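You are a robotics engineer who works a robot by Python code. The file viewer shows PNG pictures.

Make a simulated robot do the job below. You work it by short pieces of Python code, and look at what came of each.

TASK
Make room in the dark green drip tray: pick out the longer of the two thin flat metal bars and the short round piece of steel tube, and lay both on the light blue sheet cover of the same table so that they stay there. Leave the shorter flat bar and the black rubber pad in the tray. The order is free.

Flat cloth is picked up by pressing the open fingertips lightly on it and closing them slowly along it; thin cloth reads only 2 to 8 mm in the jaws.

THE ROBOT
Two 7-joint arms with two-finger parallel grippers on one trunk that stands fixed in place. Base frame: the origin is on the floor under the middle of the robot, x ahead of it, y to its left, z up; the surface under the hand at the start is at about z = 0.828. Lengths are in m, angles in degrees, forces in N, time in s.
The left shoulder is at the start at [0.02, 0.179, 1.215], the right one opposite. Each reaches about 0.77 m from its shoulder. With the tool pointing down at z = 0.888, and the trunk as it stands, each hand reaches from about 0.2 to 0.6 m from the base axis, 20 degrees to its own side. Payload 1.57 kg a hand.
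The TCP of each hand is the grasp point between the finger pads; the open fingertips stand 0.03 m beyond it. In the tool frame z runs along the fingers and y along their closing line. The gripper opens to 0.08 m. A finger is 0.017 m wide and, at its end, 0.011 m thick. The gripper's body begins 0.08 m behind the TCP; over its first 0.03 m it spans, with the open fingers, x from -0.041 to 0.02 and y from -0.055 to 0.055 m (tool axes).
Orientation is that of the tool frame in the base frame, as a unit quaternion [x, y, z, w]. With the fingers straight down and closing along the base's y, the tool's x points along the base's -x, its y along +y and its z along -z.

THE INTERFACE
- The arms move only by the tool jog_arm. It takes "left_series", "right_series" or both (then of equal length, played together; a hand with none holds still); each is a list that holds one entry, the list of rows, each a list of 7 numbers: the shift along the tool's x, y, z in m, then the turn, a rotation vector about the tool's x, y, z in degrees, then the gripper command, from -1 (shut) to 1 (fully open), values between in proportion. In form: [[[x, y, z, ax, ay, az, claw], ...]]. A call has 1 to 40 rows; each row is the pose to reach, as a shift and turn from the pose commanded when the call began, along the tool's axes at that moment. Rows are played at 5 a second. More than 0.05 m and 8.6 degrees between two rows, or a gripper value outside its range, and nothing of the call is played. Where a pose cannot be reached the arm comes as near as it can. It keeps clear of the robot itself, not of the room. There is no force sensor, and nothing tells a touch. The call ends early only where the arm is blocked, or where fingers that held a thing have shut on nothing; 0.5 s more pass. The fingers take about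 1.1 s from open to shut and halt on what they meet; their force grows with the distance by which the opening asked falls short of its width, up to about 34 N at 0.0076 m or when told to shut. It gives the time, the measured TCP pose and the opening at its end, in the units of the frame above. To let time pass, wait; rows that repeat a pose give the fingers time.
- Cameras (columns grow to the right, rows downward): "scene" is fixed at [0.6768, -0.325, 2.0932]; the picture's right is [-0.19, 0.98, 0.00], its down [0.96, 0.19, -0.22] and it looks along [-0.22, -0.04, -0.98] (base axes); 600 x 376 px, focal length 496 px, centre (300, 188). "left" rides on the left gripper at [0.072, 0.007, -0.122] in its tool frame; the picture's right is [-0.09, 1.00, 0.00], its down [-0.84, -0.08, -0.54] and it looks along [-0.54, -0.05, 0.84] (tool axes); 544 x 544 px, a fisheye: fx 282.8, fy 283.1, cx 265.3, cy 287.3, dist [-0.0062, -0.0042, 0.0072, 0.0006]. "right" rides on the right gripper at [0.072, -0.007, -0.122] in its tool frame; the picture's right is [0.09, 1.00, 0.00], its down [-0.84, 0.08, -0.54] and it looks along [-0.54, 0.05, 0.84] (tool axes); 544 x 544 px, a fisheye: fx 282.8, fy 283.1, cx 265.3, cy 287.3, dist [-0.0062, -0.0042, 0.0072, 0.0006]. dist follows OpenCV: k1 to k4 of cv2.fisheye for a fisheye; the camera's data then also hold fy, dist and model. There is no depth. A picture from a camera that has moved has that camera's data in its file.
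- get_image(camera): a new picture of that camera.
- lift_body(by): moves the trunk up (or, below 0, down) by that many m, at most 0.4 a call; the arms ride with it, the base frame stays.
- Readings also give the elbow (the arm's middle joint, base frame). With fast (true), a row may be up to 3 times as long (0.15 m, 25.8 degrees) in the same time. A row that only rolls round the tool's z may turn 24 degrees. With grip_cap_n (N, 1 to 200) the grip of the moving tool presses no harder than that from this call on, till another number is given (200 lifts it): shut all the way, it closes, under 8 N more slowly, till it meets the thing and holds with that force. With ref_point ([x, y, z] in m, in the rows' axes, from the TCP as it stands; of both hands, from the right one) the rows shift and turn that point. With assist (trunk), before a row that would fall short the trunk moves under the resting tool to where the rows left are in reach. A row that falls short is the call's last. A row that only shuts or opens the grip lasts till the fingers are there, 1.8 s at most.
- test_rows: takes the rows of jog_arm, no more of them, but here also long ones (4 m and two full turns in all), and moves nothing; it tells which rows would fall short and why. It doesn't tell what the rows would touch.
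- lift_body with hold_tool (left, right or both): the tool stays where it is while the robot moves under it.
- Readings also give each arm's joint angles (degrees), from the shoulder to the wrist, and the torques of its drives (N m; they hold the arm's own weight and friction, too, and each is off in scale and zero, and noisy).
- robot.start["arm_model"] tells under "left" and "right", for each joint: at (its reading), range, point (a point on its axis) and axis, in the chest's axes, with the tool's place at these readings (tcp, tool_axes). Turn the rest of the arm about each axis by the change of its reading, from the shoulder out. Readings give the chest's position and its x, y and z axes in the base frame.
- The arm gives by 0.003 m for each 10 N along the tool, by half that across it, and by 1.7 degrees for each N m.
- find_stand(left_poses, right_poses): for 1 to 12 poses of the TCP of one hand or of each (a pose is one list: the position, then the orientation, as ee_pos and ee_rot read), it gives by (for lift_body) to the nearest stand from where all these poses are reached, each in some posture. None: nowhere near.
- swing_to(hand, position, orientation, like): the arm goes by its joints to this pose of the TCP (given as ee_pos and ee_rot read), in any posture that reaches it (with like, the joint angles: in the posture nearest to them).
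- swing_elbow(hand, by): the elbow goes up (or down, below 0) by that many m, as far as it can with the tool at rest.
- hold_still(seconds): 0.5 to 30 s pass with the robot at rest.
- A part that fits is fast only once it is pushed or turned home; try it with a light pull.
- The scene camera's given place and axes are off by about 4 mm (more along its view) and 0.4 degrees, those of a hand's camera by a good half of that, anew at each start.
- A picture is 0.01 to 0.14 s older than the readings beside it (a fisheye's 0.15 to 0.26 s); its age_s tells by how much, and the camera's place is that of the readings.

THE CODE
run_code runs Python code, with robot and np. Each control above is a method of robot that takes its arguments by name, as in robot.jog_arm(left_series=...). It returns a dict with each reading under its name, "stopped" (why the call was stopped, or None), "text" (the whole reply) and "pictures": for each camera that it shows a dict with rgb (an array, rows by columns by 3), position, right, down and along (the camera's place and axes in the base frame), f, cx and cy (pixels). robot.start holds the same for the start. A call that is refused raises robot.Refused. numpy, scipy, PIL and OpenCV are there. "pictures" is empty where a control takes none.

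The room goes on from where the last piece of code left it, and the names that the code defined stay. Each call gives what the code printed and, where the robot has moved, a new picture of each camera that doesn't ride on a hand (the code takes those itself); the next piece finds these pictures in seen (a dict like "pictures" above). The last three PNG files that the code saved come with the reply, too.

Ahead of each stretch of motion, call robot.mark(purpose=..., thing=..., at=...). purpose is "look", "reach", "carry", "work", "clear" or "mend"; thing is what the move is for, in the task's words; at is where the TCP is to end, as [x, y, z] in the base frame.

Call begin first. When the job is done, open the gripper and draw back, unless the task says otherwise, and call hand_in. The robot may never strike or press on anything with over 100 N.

Request:
begin()

```text
The code runs in /workdir/runs/start0.
clock: 0.0
left_ee_pos: [0.4361, -0.0098, 1.2449]
left_ee_rot: [0.0, 1.0, 0.001, 0.0]
left_opening: 0.0799
left_joint angles: [112.9, 5.9, -75.9, 58.9, 102.4, -115.2, 58.6]
left_joint torques: [16.32, 3.0, 4.01, -1.11, -0.13, -0.04, -0.1]
left_elbow: [0.2851, 0.18, 1.335]
right_ee_pos: [0.306, -0.4182, 1.2167]
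right_ee_rot: [0.001, 1.0, 0.0, 0.001]
right_opening: 0.0802
right_joint angles: [0.5, 117.2, 14.9, 92.4, 118.6, -102.6, 9.2]
right_joint torques: [4.9, 9.54, 4.72, -2.74, 0.07, -0.01, -0.01]
right_elbow: [0.0473, -0.4341, 1.3579]
trunk travel left (down, up): [-0.268, 0.302]
chest position: [0.0012, 0.0007, 1.2142]
chest axes: [[1.0, 0.0002, 0.0], [-0.0002, 1.0, 0.0], [0.0, 0.0, 1.0]]
at 0 s; pictures: scene
```

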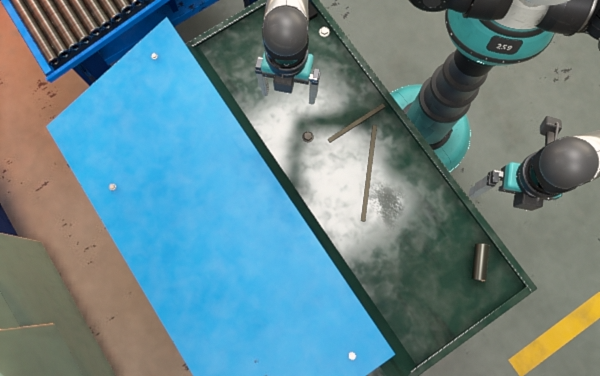

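```python
from PIL import Image
import cv2
print(robot.start.keys())
print(robot.start['arm_model'])
p=robot.start['pictures']['scene']
print({k:v for k,v in p.items() if k!='rgb'})
Image.fromarray(p['rgb']).resize((1800,1128),Image.BICUBIC).save('s0.png')
L0=robot.get_image(camera='left')['pictures']['left']
R0=robot.get_image(camera='right')['pictures']['right']
print({k:v for k,v in L0.items() if k!='rgb'})
print({k:v for k,v in R0.items() if k!='rgb'})
Image.fromarray(L0['rgb']).resize((1088,1088),Image.BICUBIC).save('l0.png')
Image.fromarray(R0['rgb']).resize((1088,1088),Image.BICUBIC).save('r0.png')
S0=p
```

```text
dict_keys(['stopped', 'text', 'clock', 'left_ee_pos', 'left_ee_rot', 'left_opening', 'left_joint angles', 'left_joint torques', 'left_elbow', 'right_ee_pos', 'right_ee_rot', 'right_opening', 'right_joint angles', 'right_joint torques', 'right_elbow', 'trunk travel left (down, up)', 'chest position', 'chest axes', 'pictures', 'arm_model'])
{'left': {'at': [112.87, 5.92, -75.91, 58.87, 102.44, -115.17, 58.61], 'range': [[-66.0, 170.0], [-23.0, 147.0], [-147.0, 147.0], [2.0, 144.0], [-164.0, 164.0], [-115.0, 115.0], [-172.0, 172.0]], 'point': [[0.02, 0.1132, 0.0], [0.02, 0.1792, 0.0], [0.1001, 0.1882, 0.0338], [0.2868, 0.182, 0.12], [0.3496, 0.1321, 0.1621], [0.4359, -0.0091, 0.2398], [0.4359, -0.009, 0.1848]], 'axis': [[0.0, -1.0, 0.0], [-0.3887, 0.0, 0.9214], [-0.9165, -0.1032, -0.3866], [0.4001, -0.2421, -0.8839], [-0.4718, 0.7724, -0.4252], [-0.8534, -0.5212, 0.0001], [0.0002, 0.0, 1.0]], 'slides': [False, False, False, False, False, False, False], 'tcp': [0.4358, -0.009, 0.0298], 'tool_axes': [[-1.0, -0.0005, 0.0001], [-0.0005, 1.0, 0.0], [-0.0002, 0.0, -1.0]]}, 'right': {'at': [0.51, 117.19, 14.93, 92.44, 118.55, -102.59, 9.19], 'range': [[-66.0, 170.0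], [-23.0, 147.0], [-147.0, 147.0], [2.0, 144.0], [-164.0, 164.0], [-115.0, 115.0], [-172.0, 172.0]], 'point': [[0.02, -0.1132, 0.0], [0.02, -0.1792, 0.0], [0.0196, -0.2569, 0.0399], [0.0461, -0.4349, 0.1398], [0.13, -0.4466, 0.1717], [0.3061, -0.4181, 0.2116], [0.3061, -0.4182, 0.1566]], 'axis': [[0.0, -1.0, 0.0], [-1.0, 0.0, -0.0089], [-0.0041, -0.8895, 0.4569], [-0.2652, 0.4415, 0.8572], [0.9635, 0.1555, 0.2181], [0.1593, -0.9872, 0.0001], [0.0001, -0.0001, -1.0]], 'slides': [False, False, False, False, False, False, False], 'tcp': [0.3062, -0.4182, 0.0016], 'tool_axes': [[-1.0, 0.0004, -0.0001], [0.0004, 1.0, -0.0001], [0.0001, -0.0001, -1.0]]}}
{'position': array([ 0.6768, -0.325 ,  2.0932]), 'right': array([-0.1935,  0.9811,  0.    ]), 'down': array([ 0.9569,  0.1887, -0.2208]), 'along': array([-0.2167, -0.0427, -0.9753]), 'f': 496.2, 'cx': 300.0, 'cy': 188.0, 'age_s': 0.02}
{'position': array([ 0.3631, -0.0023,  1.3668]), 'right': array([ 9.110e-02,  9.958e-01, -4.000e-04]), 'down': array([ 0.8374, -0.0765,  0.5413]), 'along': array([ 0.5389, -0.0496, -0.8409]), 'f': 282.8, 'cx': 265.3, 'cy': 287.3, 'fy': 283.1, 'dist': array([-0.0062, -0.0042,  0.0072,  0.0006]), 'model': 'fisheye', 'age_s': 0.25}
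{'position': array([ 0.234 , -0.4244,  1.3375]), 'right': array([-0.0912,  0.9959, -0.    ]), 'down': array([0.8374, 0.0767, 0.5413]), 'along': array([ 0.539 ,  0.0493, -0.8408]), 'f': 282.8, 'cx': 265.3, 'cy': 287.3, 'fy': 283.1, 'dist': array([-0.0062, -0.0042,  0.0072,  0.0006]), 'model': 'fisheye', 'age_s': 0.229}
at 0 s; pictures: s0.png, l0.png, r0.png
```

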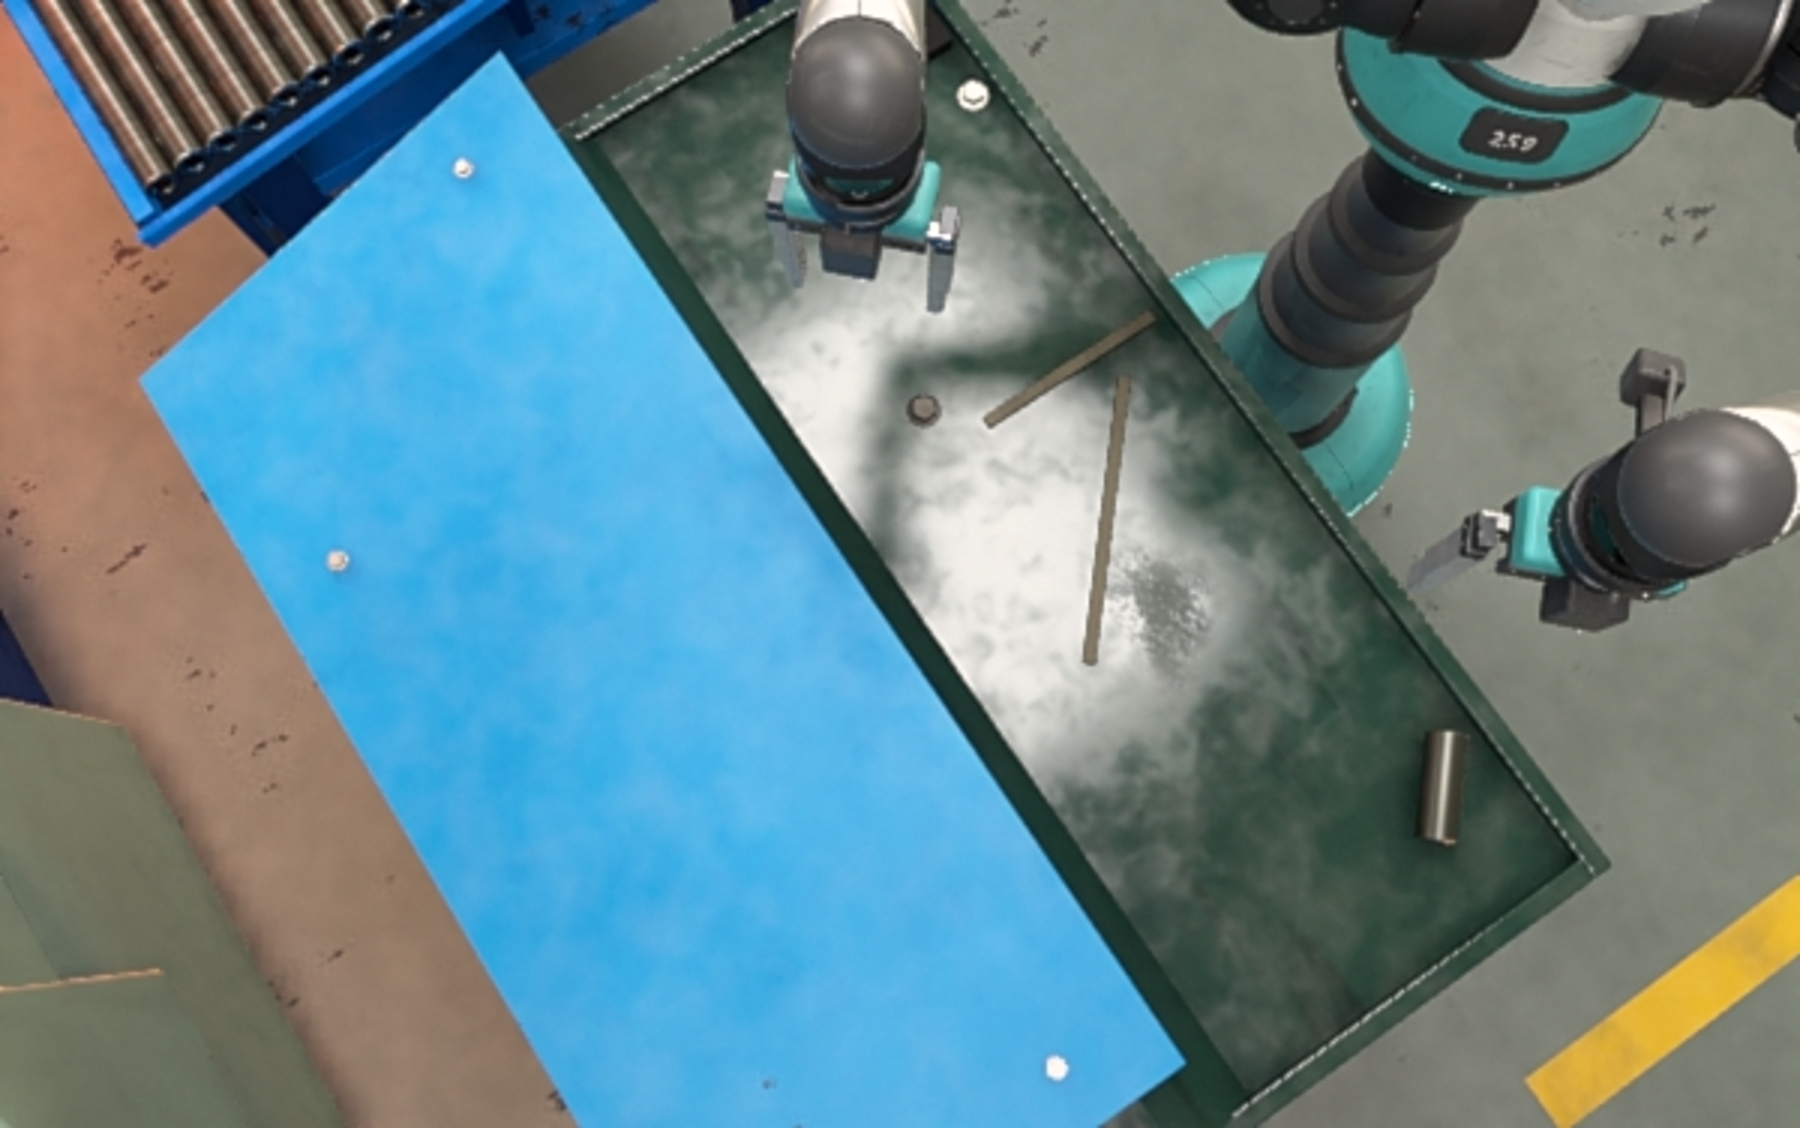

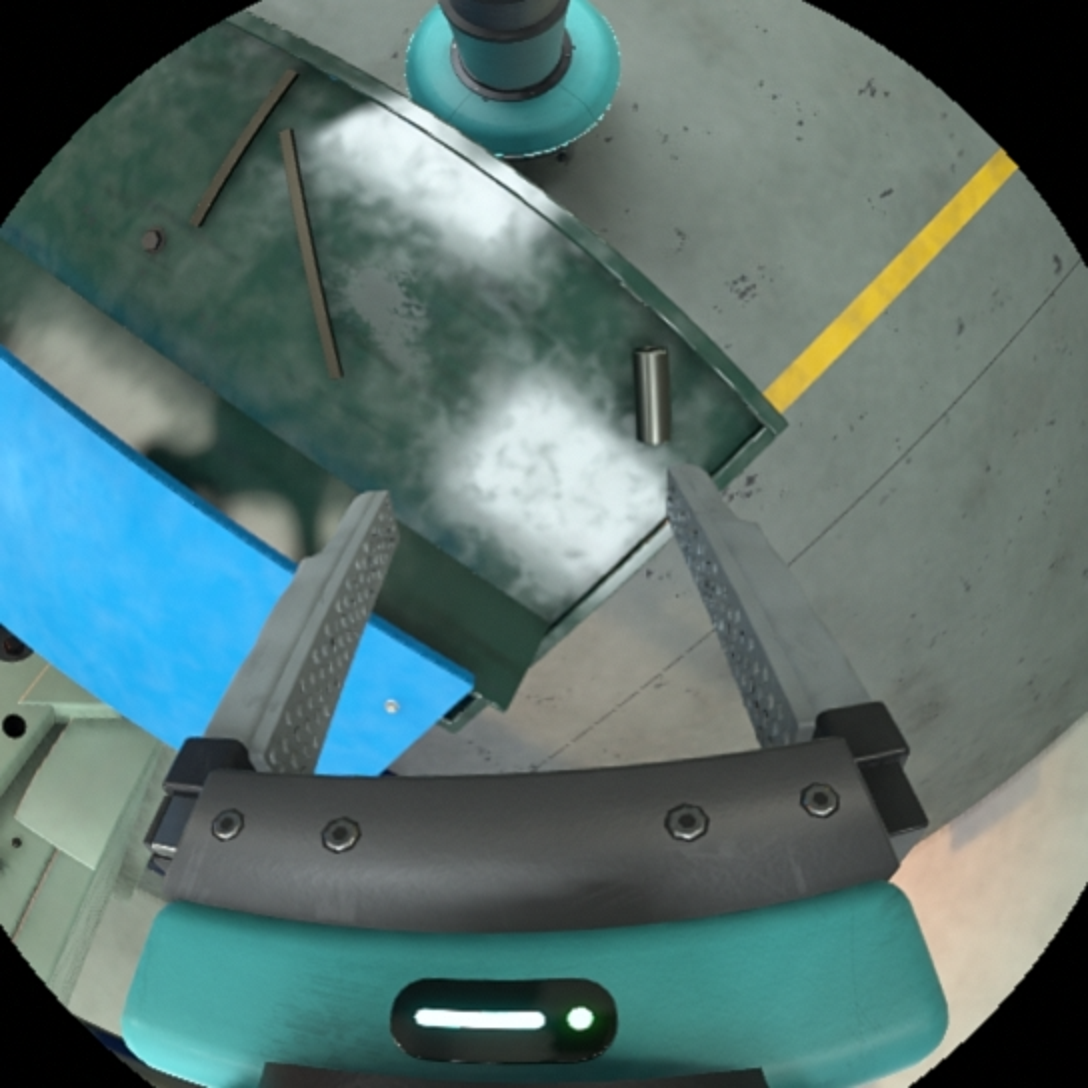

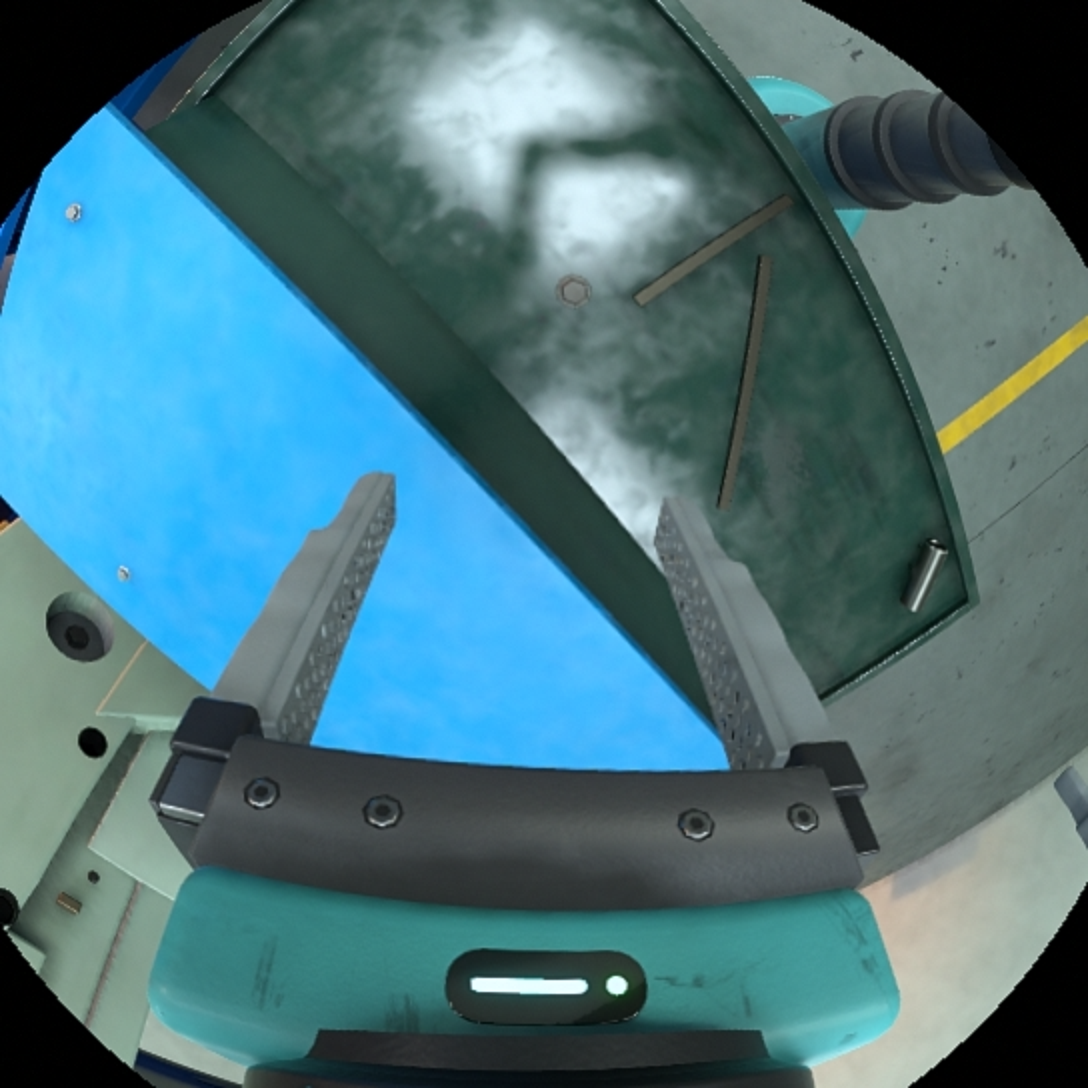

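```python
from scipy.spatial.transform import Rotation as Rot, Slerp
def ray(p,u,v):
    if p.get('model')=='fisheye':
        K=np.array([[p['f'],0,p['cx']],[0,p['fy'],p['cy']],[0,0,1.]])
        xd=(u-p['cx'])/p['f']; yd=(v-p['cy'])/p['fy']
        thd=np.hypot(xd,yd); th=thd; k=p['dist']
        for _ in range(20):
            th=thd/(1+k[0]*th**2+k[1]*th**4+k[2]*th**6+k[3]*th**8)
        s=np.sin(th)/max(thd,1e-9)
        c=np.array([xd*s,yd*s,np.cos(th)])
    else:
        c=np.array([(u-p['cx'])/p['f'],(v-p['cy'])/p['f'],1.])
    d=c[0]*np.array(p['right'])+c[1]*np.array(p['down'])+c[2]*np.array(p['along'])
    return np.array(p['position']),d/np.linalg.norm(d)
def proj(p,X):
    d=np.array(X)-p['position']
    c=np.array([d@p['right'],d@p['down'],d@p['along']])
    if p.get('model')=='fisheye':
        r=np.hypot(c[0],c[1]); th=np.arctan2(r,c[2]); k=p['dist']
        thd=th*(1+k[0]*th**2+k[1]*th**4+k[2]*th**6+k[3]*th**8)
        return np.array([p['cx']+p['f']*thd*c[0]/r,p['cy']+p['fy']*thd*c[1]/r])
    return np.array([p['cx']+p['f']*c[0]/c[2],p['cy']+p['f']*c[1]/c[2]])
def onz(p,u,v,z):
    o,d=ray(p,u,v); return o+d*(z-o[2])/d[2]
def tri(obs):
    A=np.zeros((3,3));b=np.zeros(3); rs=[ray(*o) for o in obs]
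    for o,d in rs:
        M=np.eye(3)-np.outer(d,d);A+=M;b+=M@o
    X=np.linalg.solve(A,b)
    return X.round(4),[round(float(np.linalg.norm(np.cross(X-o,d))),4) for o,d in rs]
def crop(p,u0,v0,u1,v1,s,name=None):
    im=Image.fromarray(p['rgb'][v0:v1,u0:u1]).resize(((u1-u0)*s,(v1-v0)*s),Image.BICUBIC)
    if name: im.save(name)
    return im
def S(u,v): return (S0,(u+.5)/3-.5,(v+.5)/3-.5)
def Lf(u,v): return (L0,(u+.5)/2-.5,(v+.5)/2-.5)
def Rf(u,v): return (R0,(u+.5)/2-.5,(v+.5)/2-.5)
for n,o in dict(bolt=[S(924,408),Lf(151,239),Rf(574,291)],
 longA=[S(1123,377),Lf(287,130),Rf(766,256)],
 longB=[S(1090,664),Lf(337,377),Rf(723,509)],
 shortA=[S(1154,316),Lf(293,72),Rf(789,199)],
 shortB=[S(988,423),Lf(196,224),Rf(638,301)],
 tubeA=[S(1448,733),Lf(651,349),Rf(937,545)],
 tubeB=[S(1439,843),Lf(654,443),Rf(912,608)],
 cbolt1=[S(463,168),Rf(73,212)],
 cbolt2=[S(338,560),Rf(124,574)],
 cbolt3=[S(1057,1067),Lf(392,706)],
 ccorner=[S(1186,1062),Lf(474,682)],
 ccorner2=[S(499,52),Rf(108,104)],
 tcorner=[S(1609,865),Lf(788,425),Rf(978,601)],
 ).items(): print(n,tri(o))
```

```text
bolt (array([ 0.2607, -0.3849,  0.8391]), [0.0064, 0.0038, 0.004])
longA (array([ 0.1972, -0.2167,  0.8341]), [0.0073, 0.0039, 0.0047])
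longB (array([ 0.4554, -0.2046,  0.8359]), [0.0041, 0.0034, 0.0032])
shortA (array([ 0.1373, -0.2021,  0.8366]), [0.0083, 0.0033, 0.0057])
shortB (array([ 0.2627, -0.3277,  0.8364]), [0.0063, 0.004, 0.0036])
tubeA (array([0.4582, 0.0967, 0.8462]), [0.0055, 0.0035, 0.0055])
tubeB (array([0.5496, 0.0974, 0.8518]), [0.0048, 0.0034, 0.0047])
cbolt1 (array([ 0.17  , -0.7931,  0.9588]), [0.007, 0.007])
cbolt2 (array([ 0.5093, -0.8015,  0.9606]), [0.0054, 0.0054])
cbolt3 (array([ 0.7708, -0.189 ,  0.9609]), [0.0029, 0.0029])
ccorner (array([ 0.749 , -0.0972,  0.9534]), [0.0018, 0.0018])
ccorner2 (array([ 0.0603, -0.796 ,  0.9267]), [0.0229, 0.0229])
tcorner (array([0.5396, 0.2435, 0.8369]), [0.0055, 0.0051, 0.006])
at 0 s; pictures: none, as the robot has not moved
```

```python
def side(ims,name):
    W=sum(i.width for i in ims);H=max(i.height for i in ims)
    o=Image.new('RGB',(W,H));x=0
    for i in ims:o.paste(i,(x,0));x+=i.width
    o.save(name)
side([crop(S0,455,230,515,300,10),crop(L0,300,160,360,230,10),crop(R0,435,250,495,320,10)],'a.png')
side([crop(S0,325,95,400,230,8),crop(L0,110,25,185,200,6),crop(R0,335,90,410,265,6)],'b.png')
crop(S0,250,0,370,70,10,'c.png')
```

```text
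at 0 s; pictures: a.png, b.png, c.png
```

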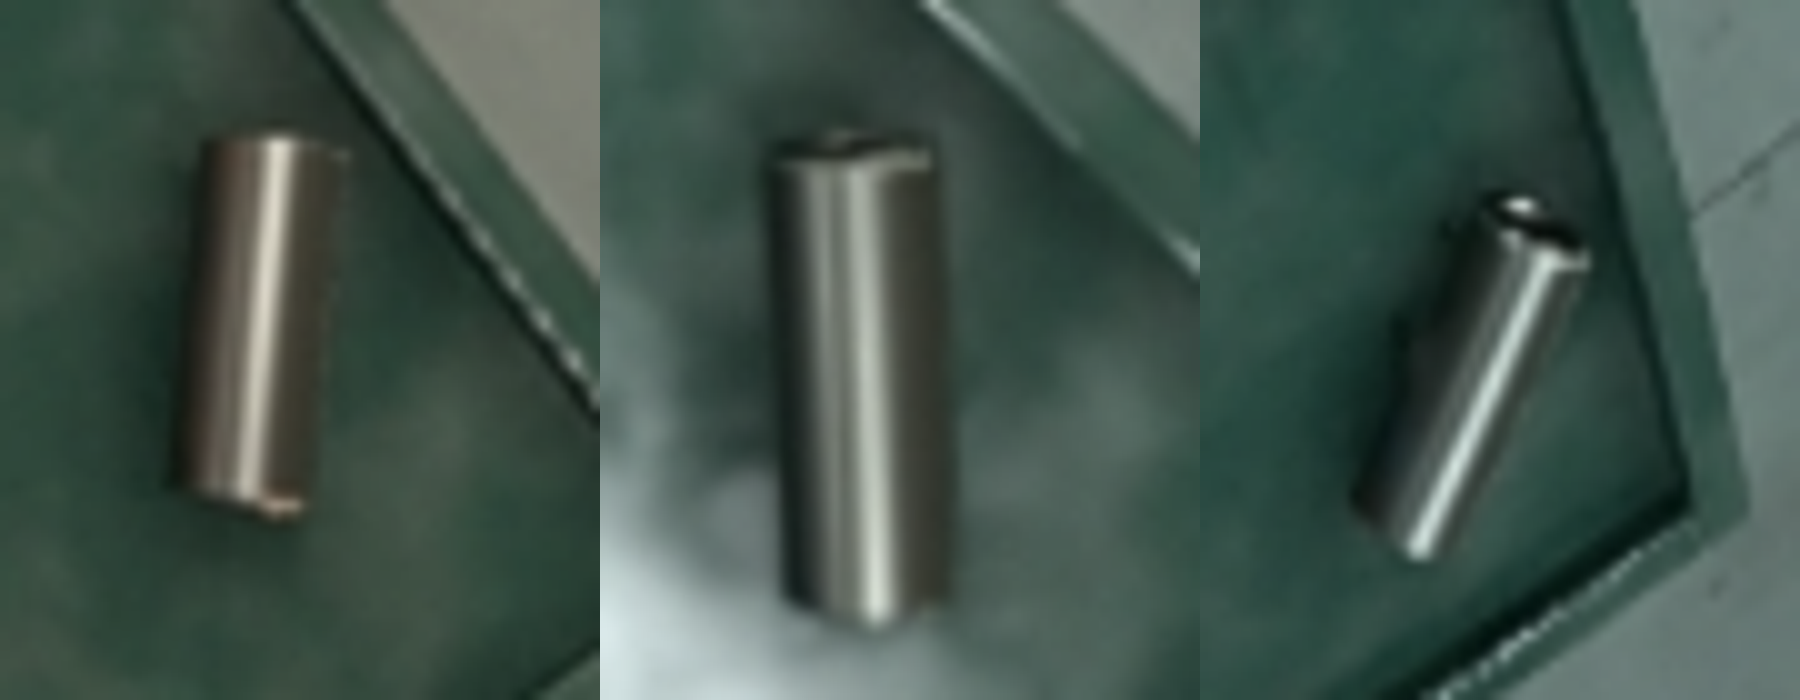

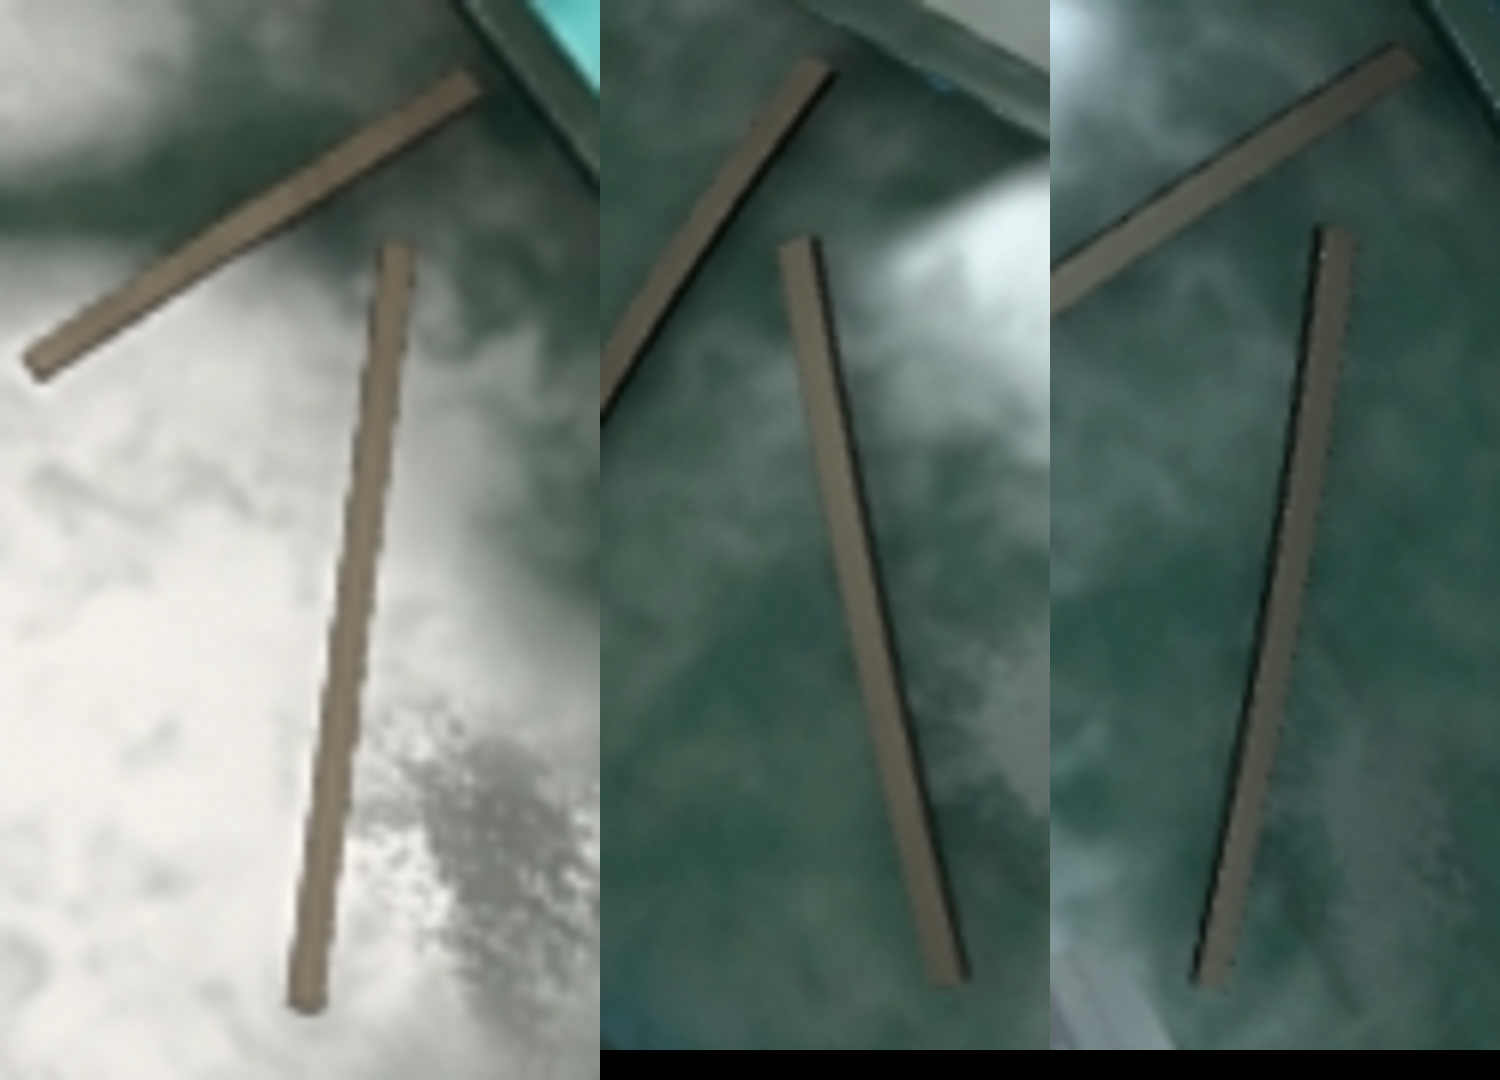

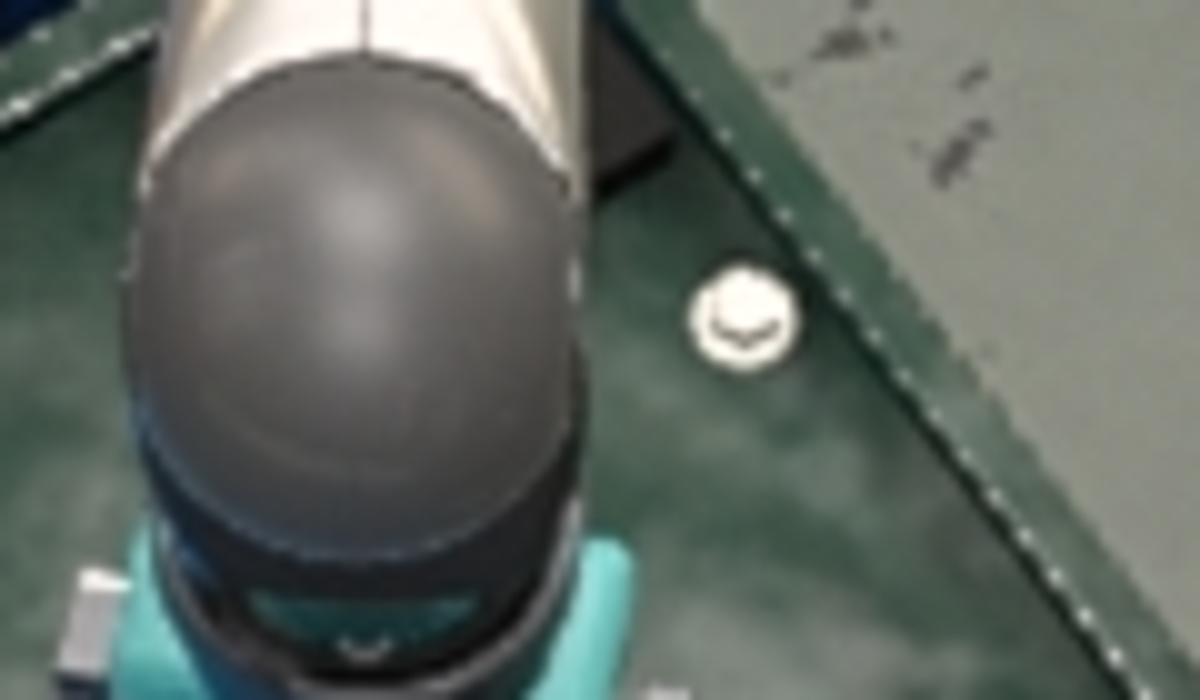

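```python
Rdown=Rot.from_quat([0,1,0,0])
def ori(yaw,tilt=0,roll=0):
    # tilt>0: fingers lean to the hand's forward (yaw) direction; roll about that forward axis
    return Rot.from_euler('z',yaw,degrees=True)*Rot.from_euler('x',roll,degrees=True)*Rot.from_euler('y',-tilt,degrees=True)*Rdown
print(ori(0,20).as_matrix().round(2))
def pose(p,R): return [float(x) for x in list(p)+list(R.as_quat())]
for t in (0,10,20,30):
    r=robot.find_stand(right_poses=[pose([0.5,0.097,0.862],ori(0,t))]); print('tube',t,r['text'])
r=robot.find_stand(right_poses=[pose([0.326,-0.21,0.859],ori(3,0))]); print('bar',r['text'])
for P in ([0.38,-0.56],[0.40,-0.56],[0.41,-0.57],[0.33,-0.62],[0.30,-0.65]):
    r=robot.find_stand(right_poses=[pose(P+[0.985],ori(45,0))]); print('barplace',P,r['text'])
for t in (30,50,70):
    r=robot.find_stand(left_poses=[pose([0.57,-0.36,0.98],ori(-45,t))]); print('Lplace',t,r['text'])
for uv in [(499,52),(139,380),(1186,1062),(580,1126),(850,570)]:
    print(uv,onz(*S(*uv),0.953).round(3))
```

```text
[[-0.94  0.    0.34]
 [ 0.    1.    0.  ]
 [-0.34  0.   -0.94]]
tube 0 by: None
tube 10 by: -0.1
tube 20 by: -0.1
tube 30 by: -0.1
bar by: 0.0
barplace [0.38, -0.56] by: 0.0
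barplace [0.4, -0.56] by: None
barplace [0.41, -0.57] by: None
barplace [0.33, -0.62] by: None
barplace [0.3, -0.65] by: None
Lplace 30 by: None
Lplace 50 by: None
Lplace 70 by: None
(499, 52) [ 0.05  -0.798  0.953]
(139, 380) [ 0.392 -1.009  0.953]
(1186, 1062) [ 0.748 -0.099  0.953]
(580, 1126) [ 0.877 -0.522  0.953]
(850, 570) [ 0.435 -0.413  0.953]
at 0 s; pictures: scene
```

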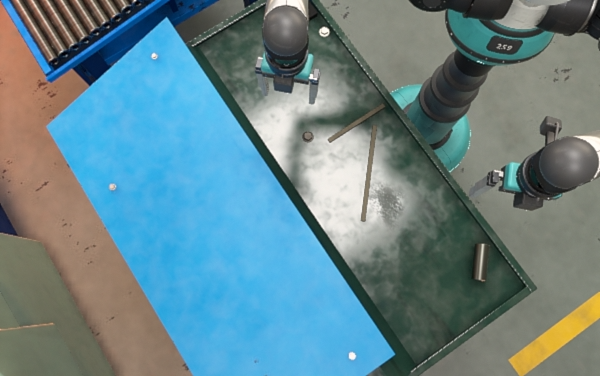

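```python
from scipy.optimize import least_squares
AM=robot.start['arm_model']
def fk(hand,q,chest=(0.0012,0.0007,1.2142),pts=False):
    m=AM[hand]; R=np.eye(3); t=np.zeros(3); P=[]
    for i in range(7):
        a=np.array(m['axis'][i]); a/=np.linalg.norm(a); p=np.array(m['point'][i])
        P.append(R@p+t+chest)
        Ri=Rot.from_rotvec(a*np.radians(q[i]-m['at'][i])).as_matrix()
        t=R@(p-Ri@p)+t; R=R@Ri
    X=R@np.array(m['tcp'])+t+chest; Rt=R@np.array(m['tool_axes']).T
    return (X,Rot.from_matrix(Rt),P) if pts else (X,Rot.from_matrix(Rt))
def ik(hand,p,R,q0,dz=0,w=1e-5):
    m=AM[hand]; rg=np.array(m['range']); ch=np.array([0.0012,0.0007,1.2142+dz])
    q0=np.clip(q0,rg[:,0]+.5,rg[:,1]-.5)
    def f(q):
        X,Rt=fk(hand,q,ch); return np.r_[X-p,0.2*(Rt*R.inv()).as_rotvec(),w*(q-q0)]
    s=least_squares(f,q0,bounds=(rg[:,0],rg[:,1]))
    return s.x,np.linalg.norm(s.fun[:6])
qR=np.array(robot.start['right_joint angles']); qL=np.array(robot.start['left_joint angles'])
X,Rt,P=fk('right',qR,pts=True); print(X,Rt.as_quat(),np.linalg.norm(P[3]-P[1]),np.linalg.norm(P[5]-P[3]))
for e in (2,10,20,30,40,50,60):
    q=qR.copy();q[3]=e;P=fk('right',q,pts=True)[2];print(e,np.linalg.norm(P[5]-P[1]).round(3))
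for dz in (0,-0.1):
  for t in (0,10,20,30):
    q,e=ik('right',np.array([0.326,-0.21,0.859]),ori(3,t),qR,dz); print('bar',dz,t,q.round(0),round(e,4))
    q2,e=ik('right',np.array([0.5,0.097,0.862]),ori(0,t),q,dz); print('tube',dz,t,q2.round(0),round(e,4),fk('right',q2,(0,0,1.214+dz),True)[2][3].round(3))
```

```text
[ 0.30733144 -0.417528    1.21574127] [ 6.11784117e-04  9.99999711e-01  3.62711699e-04 -2.69939214e-04] 0.2925880037844243 0.27025447880508363
2 0.561
10 0.563
20 0.561
30 0.556
40 0.546
50 0.532
60 0.513
bar 0 0 [-66. 142.  23. 118.  84. -37.  68.] 0.0
tube 0 0 [-66. 147.  46. 111.  93. -28.  73.] 0.2111 [ 0.261 -0.321  1.3  ]
bar 0 10 [-66. 138.  22. 125.  57. -38.  90.] 0.0
tube 0 10 [-66. 147.  46. 113.  80. -27.  83.] 0.2046 [ 0.261 -0.321  1.3  ]
bar 0 20 [-66. 139.  16. 131.  29. -41. 115.] 0.0
tube 0 20 [-66. 147.  45. 115.  65. -27.  93.] 0.2007 [ 0.261 -0.321  1.299]
bar 0 30 [ -8.  50. -21. 135.  21. -77.  44.] 0.0
tube 0 30 [ 39. -12. -46.  69.  -2. -83.  48.] 0.0 [ 0.211 -0.099  1.007]
bar -0.1 0 [-49. 134.  28. 125.  99. -51.  57.] 0.0
tube -0.1 0 [-66. 147.  57. 108. 100. -39.  69.] 0.1707 [ 0.261 -0.318  1.204]
bar -0.1 10 [-50. 125.  31. 133.  79. -54.  70.] 0.0
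tube -0.1 10 [-66. 147.  57. 111.  88. -37.  77.] 0.1622 [ 0.261 -0.318  1.204]
bar -0.1 20 [-53. 117.  33. 141.  60. -57.  80.] 0.0
tube -0.1 20 [-66. 147.  56. 114.  75. -37.  86.] 0.1562 [ 0.261 -0.318  1.204]
bar -0.1 30 [-56. 113.  31. 144.  43. -58.  87.] 0.0096
tube -0.1 30 [-66. 147.  55. 116.  62. -37.  95.] 0.1532 [ 0.261 -0.318  1.204]
at 0 s; pictures: none, as the robot has not moved
```

```python
cmd={'right':(np.array(robot.start['right_ee_pos']),Rot.from_quat(robot.start['right_ee_rot'])),
     'left':(np.array(robot.start['left_ee_pos']),Rot.from_quat(robot.start['left_ee_rot']))}
def claw(o): return float(np.clip(o/0.04-1,-1,1))
def row(hand,p,R,g,base=None):
    p0,R0_=base or cmd[hand]
    return [float(x) for x in list(R0_.inv().apply(np.array(p)-p0))+list((R0_.inv()*R).as_rotvec(degrees=True))+[g]]
def test(hand,wps):
    r=robot.test_rows(**{hand+'_series':[[row(hand,p,R,0) for p,R in wps]]}); return r
w=[([0.326,-0.21,0.95],ori(3)),([0.326,-0.21,0.859],ori(3)),([0.326,-0.23,1.03],ori(3)),([0.38,-0.56,1.03],ori(45)),([0.38,-0.56,0.985],ori(45)),([0.38,-0.56,1.05],ori(45)),([0.46,0.097,0.97],ori(0,25)),([0.5,0.097,0.862],ori(0,25))]
r=test('right',w); print(r['text'], r.keys())
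rng=np.random.default_rng(0)
def sols(hand,p,R,dz,n=40):
    rg=np.array(AM[hand]['range']); out=[]
    for i in range(n):
        q,e=ik(hand,np.array(p),R,rng.uniform(rg[:,0],rg[:,1]),dz)
        if e<1e-3: out.append((q.round(0),fk(hand,q,(0,0,1.214+dz),True)[2][3].round(3)))
    return sorted(out,key=lambda a:a[1][2])
for n,p,R,dz in [('bar',[0.326,-0.21,0.859],ori(3),0),('place',[0.38,-0.56,0.985],ori(45),0),('tube',[0.5,0.097,0.862],ori(0,25),0),('tube',[0.5,0.097,0.862],ori(0,20),-0.1)]:
    print(n,dz)
    for s in sols('right',p,R,dz,20)[::2]: print('  ',s)
```

```text
right hand would fall short: row 7, 8 (row 7: joint 1, 2 at its end (1 is at the shoulder); short by 0.192 m and 15.0 degrees; another posture of the arm reaches the last pose; with assist the robot looks for a place from which the rows are in reach) dict_keys(['stopped', 'text', 'right hand would fall short', 'pictures'])
bar 0
   (array([  12.,   32.,  -18.,  118.,   39., -115.,   29.]), array([ 0.1  , -0.328,  0.975]))
   (array([  20.,   45.,  -32.,  118.,   51., -104.,   40.]), array([ 0.116, -0.376,  1.02 ]))
   (array([ 47.,  59., -69., 118.,  64., -85.,  53.]), array([ 0.153, -0.416,  1.106]))
   (array([  51.,   60.,  -74.,  118., -115.,   83., -126.]), array([ 0.157, -0.418,  1.115]))
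place 0
   (array([  49.,   47.,   14.,   54., -162.,  115.,   97.]), array([ 0.184, -0.396,  1.106]))
   (array([ 79.,  73., -78.,  54.,  86., -90., -63.]), array([ 0.133, -0.449,  1.198]))
   (array([  96.,   22.,  104.,   54., -104.,  -80., -119.]), array([ 0.28 , -0.312,  1.234]))
   (array([-63., 112.,  38.,  54., -66.,  75., 114.]), array([ 0.143, -0.442,  1.252]))
   (array([-60., 114.,  31.,  54., -61.,  73., 113.]), array([ 0.146, -0.439,  1.26 ]))
   (array([-53., 124.,   4.,  54., 143., -65., -75.]), array([ 0.169, -0.419,  1.29 ]))
   (array([ -61.,  144.,  -33.,   54., -164.,  -60.,  -99.]), array([ 0.228, -0.364,  1.303]))
   (array([119.,  37., 147.,  54.,  15.,  60.,  81.]), array([ 0.227, -0.365,  1.304]))
   (array([119.,  37., 147.,  54.,  15.,  60.,  81.]), array([ 0.227, -0.365,  1.304]))
tube 0
   (array([  34.,  -23.,  -27.,   64.,  164.,   84., -147.]), array([ 0.189, -0.054,  1.011]))
   (array([ 40., -15., -41.,  64.,  -1., -85.,  43.]), array([ 0.214, -0.086,  1.016]))
   (array([  83.,   -6., -116.,   64.,   67.,  -59.,   84.]), array([ 0.303, -0.124,  1.166]))
   (array([  89.,  -10., -128.,   64.,   77.,  -51.,   87.]), array([ 0.303, -0.107,  1.194]))
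   (array([  93.,  -12., -134.,   64.,   83.,  -47.,   88.]), array([ 0.301, -0.097,  1.207]))
   (array([  98.,  -19., -147.,   64.,  -82.,   37.,  -92.]), array([ 0.29 , -0.069,  1.23 ]))
tube -0.1
   (array([  47.,  -23.,  -27.,   69.,   -6., -103.,   33.]), array([ 0.229, -0.054,  0.952]))
   (array([  47.,  -23.,  -28.,   69.,   -5., -103.,   34.]), array([ 0.23 , -0.055,  0.952]))
   (array([  49.,  -19.,  -34.,   69.,    2., -103.,   39.]), array([ 0.241, -0.07 ,  0.956]))
   (array([ 78.,  -1., -83.,  69.,  57., -85.,  69.]), array([ 0.305, -0.145,  1.056]))
   (array([ 108.,  -10., -131.,   69.,  -76.,   52., -105.]), array([ 0.295, -0.105,  1.182]))
   (array([ 116.,  -19., -147.,   69.,  -53.,   40., -113.]), array([ 0.273, -0.068,  1.209]))
at 0 s; pictures: scene
```

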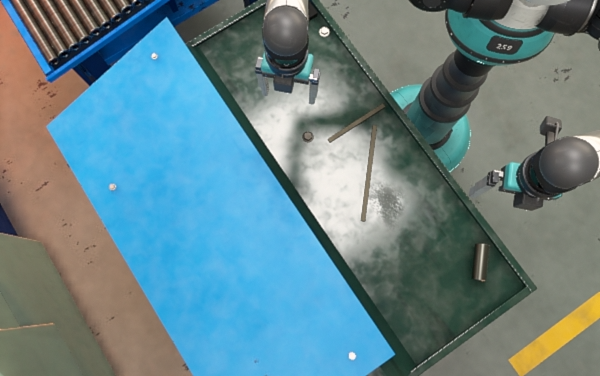

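```python
pre=np.array([0.326,-0.211,0.94])
for seed in ([30,60,-40,118,60,-100,40],[45,65,-60,118,70,-95,50],[60,70,-80,118,75,-85,55],[20,70,-30,118,70,-100,45]):
    q,e=ik('right',pre,ori(3),np.array(seed,float)); print(q.round(0),round(e,4),fk('right',q,pts=True)[2][3].round(3))
    for s in (0.25,.5,.75):
        X,Rt=fk('right',qR+(q-qR)*s); print('    ',X.round(3),Rt.as_matrix()[:,2].round(2))
```

```text
[  36.   53.  -39.  124.   67. -108.   50.] 0.0 [ 0.15  -0.402  1.076]
     [ 0.284 -0.437  1.114] [-0.1   0.03 -0.99]
     [ 0.284 -0.399  1.022] [-0.16  0.04 -0.99]
     [ 0.303 -0.319  0.961] [-0.13  0.01 -0.99]
[ 50.  60. -57. 124.  73. -98.  54.] 0.0 [ 0.157 -0.42   1.121]
     [ 0.285 -0.438  1.116] [-0.08  0.04 -1.  ]
     [ 0.288 -0.398  1.024] [-0.13  0.06 -0.99]
     [ 0.308 -0.315  0.963] [-0.11  0.04 -0.99]
[ 66.  64. -76. 124.  77. -89.  56.] 0.0 [ 0.164 -0.428  1.159]
     [ 0.285 -0.44   1.115] [-0.05  0.05 -1.  ]
     [ 0.292 -0.395  1.022] [-0.09  0.09 -0.99]
     [ 0.314 -0.306  0.963] [-0.09  0.07 -0.99]
[  35.   52.  -37.  124.   66. -110.   49.] 0.0 [ 0.149 -0.399  1.07 ]
     [ 0.284 -0.437  1.113] [-0.1   0.03 -0.99]
     [ 0.284 -0.399  1.021] [-0.16  0.03 -0.99]
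     [ 0.303 -0.319  0.96 ] [-0.14  0.01 -0.99]
at 0 s; pictures: none, as the robot has not moved
```

```python
def show(r,h='right'):
    print('stopped',r['stopped'],'t',r['clock'])
    for k in ('ee_pos','ee_rot','opening','joint angles','joint torques','elbow'): print(' ',h,k,r.get(h+'_'+k))
    print('  chest',r.get('chest position'))
def pic(c='right',name=None):
    p=robot.get_image(camera=c)['pictures'][c]
    if name: Image.fromarray(p['rgb']).resize((p['rgb'].shape[1]*2,p['rgb'].shape[0]*2),Image.BICUBIC).save(name)
    return p
robot.mark(purpose='reach',thing='the longer thin flat metal bar',at=[0.326,-0.211,0.859])
r=robot.swing_to(hand='right',position=pre.tolist(),orientation=ori(3).as_quat().tolist(),like=[62,63,-72,124,76,-91,56])
show(r); print(r['text'])
cmd['right']=(pre.copy(),ori(3))
R1=pic('right','r1.png')
```

```text
stopped None t 3.1
  right ee_pos [0.3257, -0.2103, 0.9409]
  right ee_rot [-0.026, 1.0, -0.001, 0.002]
  right opening 0.0802
  right joint angles [61.4, 62.8, -70.6, 123.9, 75.7, -91.7, 55.8]
  right joint torques [7.64, 2.52, 5.33, 0.23, 0.15, 0.0, -0.06]
  right elbow [0.1623, -0.4264, 1.1476]
  chest [0.0011, 0.0007, 1.2145]
clock: 3.1
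left_ee_pos: [0.4361, -0.0097, 1.2449]
left_ee_rot: [0.0, 1.0, 0.001, 0.0]
left_opening: 0.0799
left_joint angles: [112.6, 5.9, -75.5, 58.9, 102.1, -115.4, 58.7]
left_joint torques: [16.44, 2.74, 4.07, -1.38, -0.09, -0.03, -0.07]
left_elbow: [0.2888, 0.1844, 1.3316]
right_ee_pos: [0.3257, -0.2103, 0.9409]
right_ee_rot: [-0.026, 1.0, -0.001, 0.002]
right_opening: 0.0802
right_joint angles: [61.4, 62.8, -70.6, 123.9, 75.7, -91.7, 55.8]
right_joint torques: [7.64, 2.52, 5.33, 0.23, 0.15, 0.0, -0.06]
right_elbow: [0.1623, -0.4264, 1.1476]
trunk travel left (down, up): [-0.268, 0.302]
chest position: [0.0011, 0.0007, 1.2145]
chest axes: [[1.0, 0.0, 0.0001], [0.0, 1.0, 0.0001], [-0.0001, -0.0001, 1.0]]
at 3 s; pictures: scene, r1.png
```

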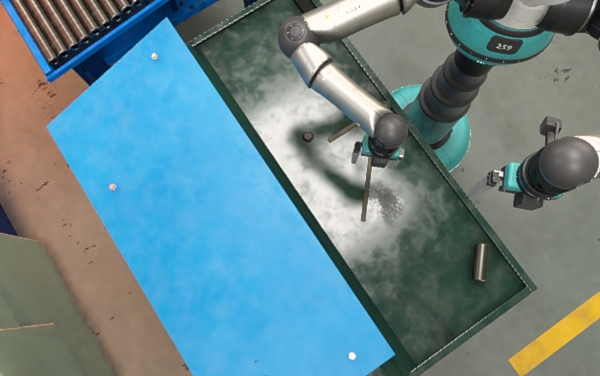

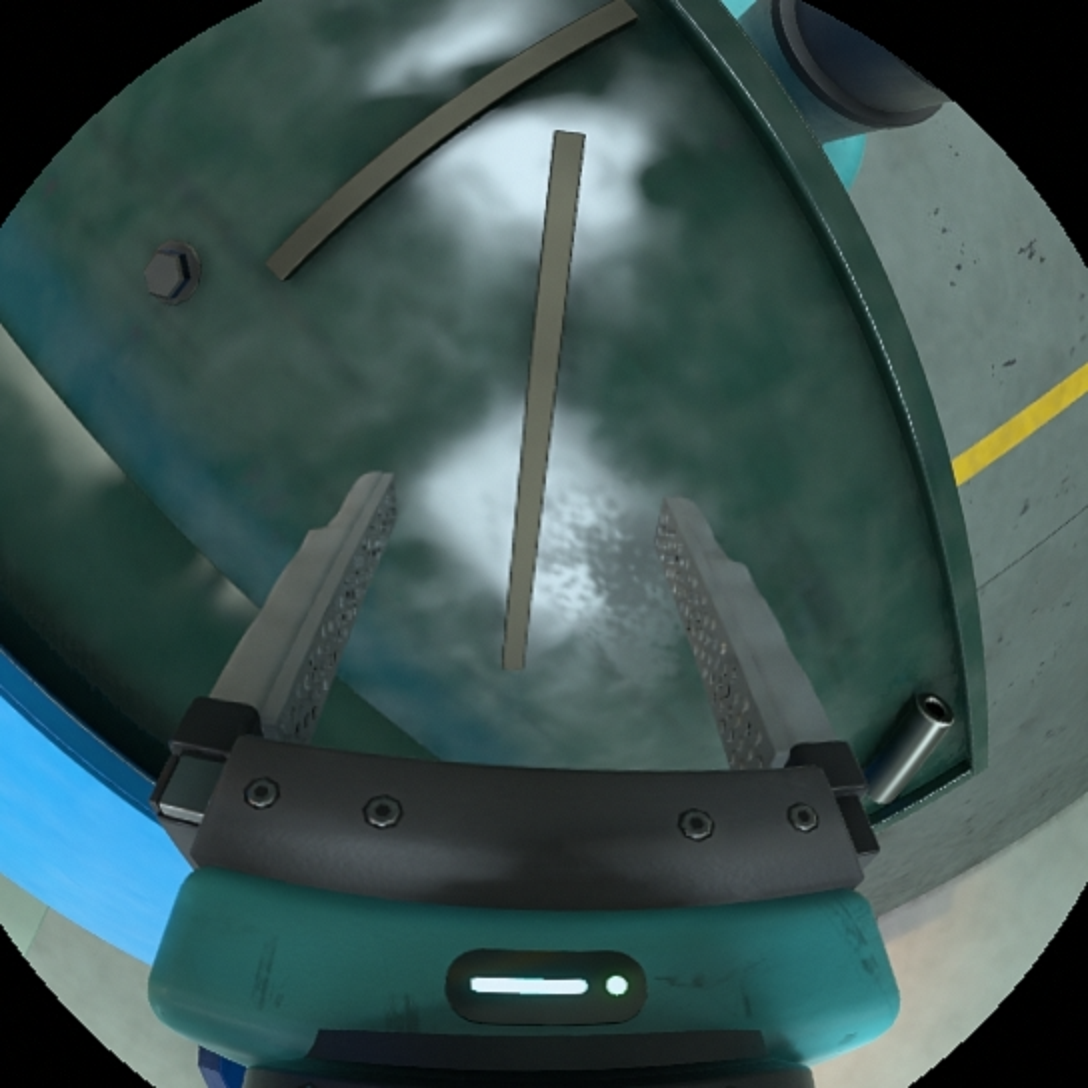

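```python
from PIL import ImageDraw
def tiles(items,name,h=12,s=12,cols=6):
    # items: (label,pic,u,v) ; draws a cross on u,v
    n=len(items); W=(2*h+1)*s; o=Image.new('RGB',(W*min(cols,n),W*((n+cols-1)//cols)))
    for i,(lab,p,u,v) in enumerate(items):
        M=np.array([[1/s,0,u-(W/2-.5)/s],[0,1/s,v-(W/2-.5)/s]])
        a=cv2.warpAffine(p['rgb'],M,(W,W),flags=cv2.INTER_CUBIC|cv2.WARP_INVERSE_MAP)
        a=(255*(a/255.)**0.75).astype(np.uint8)
        im=Image.fromarray(a);d=ImageDraw.Draw(im);c=W/2
        d.line([c-6,c,c+6,c],fill='red');d.line([c,c-6,c,c+6],fill='red');d.text((3,3),f'{lab} {u:.1f},{v:.1f}',fill='yellow')
        d.rectangle([0,0,W-1,W-1],outline='white')
        o.paste(im,(W*(i%cols),W*(i//cols)))
    o.save(name)
def H(p,u,v): return (p,(u+.5)/2-.5,(v+.5)/2-.5)
OBS=dict(bolt=[S(924,408),Lf(151,239),Rf(574,291),H(R1,163,273)],
 longA=[S(1123,377),Lf(287,130),Rf(766,256),H(R1,570,132)],
 longB=[S(1090,664),Lf(337,377),Rf(723,509),H(R1,513,669)],
 shortA=[S(1154,316),Lf(293,72),Rf(789,199),H(R1,630,6)],
 shortB=[S(988,423),Lf(196,224),Rf(638,301),H(R1,273,271)],
 tcorner=[S(1609,865),Lf(788,425),Rf(978,601),H(R1,987,773)])
tiles([(k,)+o for k,v in OBS.items() for o in v],'t.png',h=10,s=14,cols=4)
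```

```text
at 3 s; pictures: t.png
```

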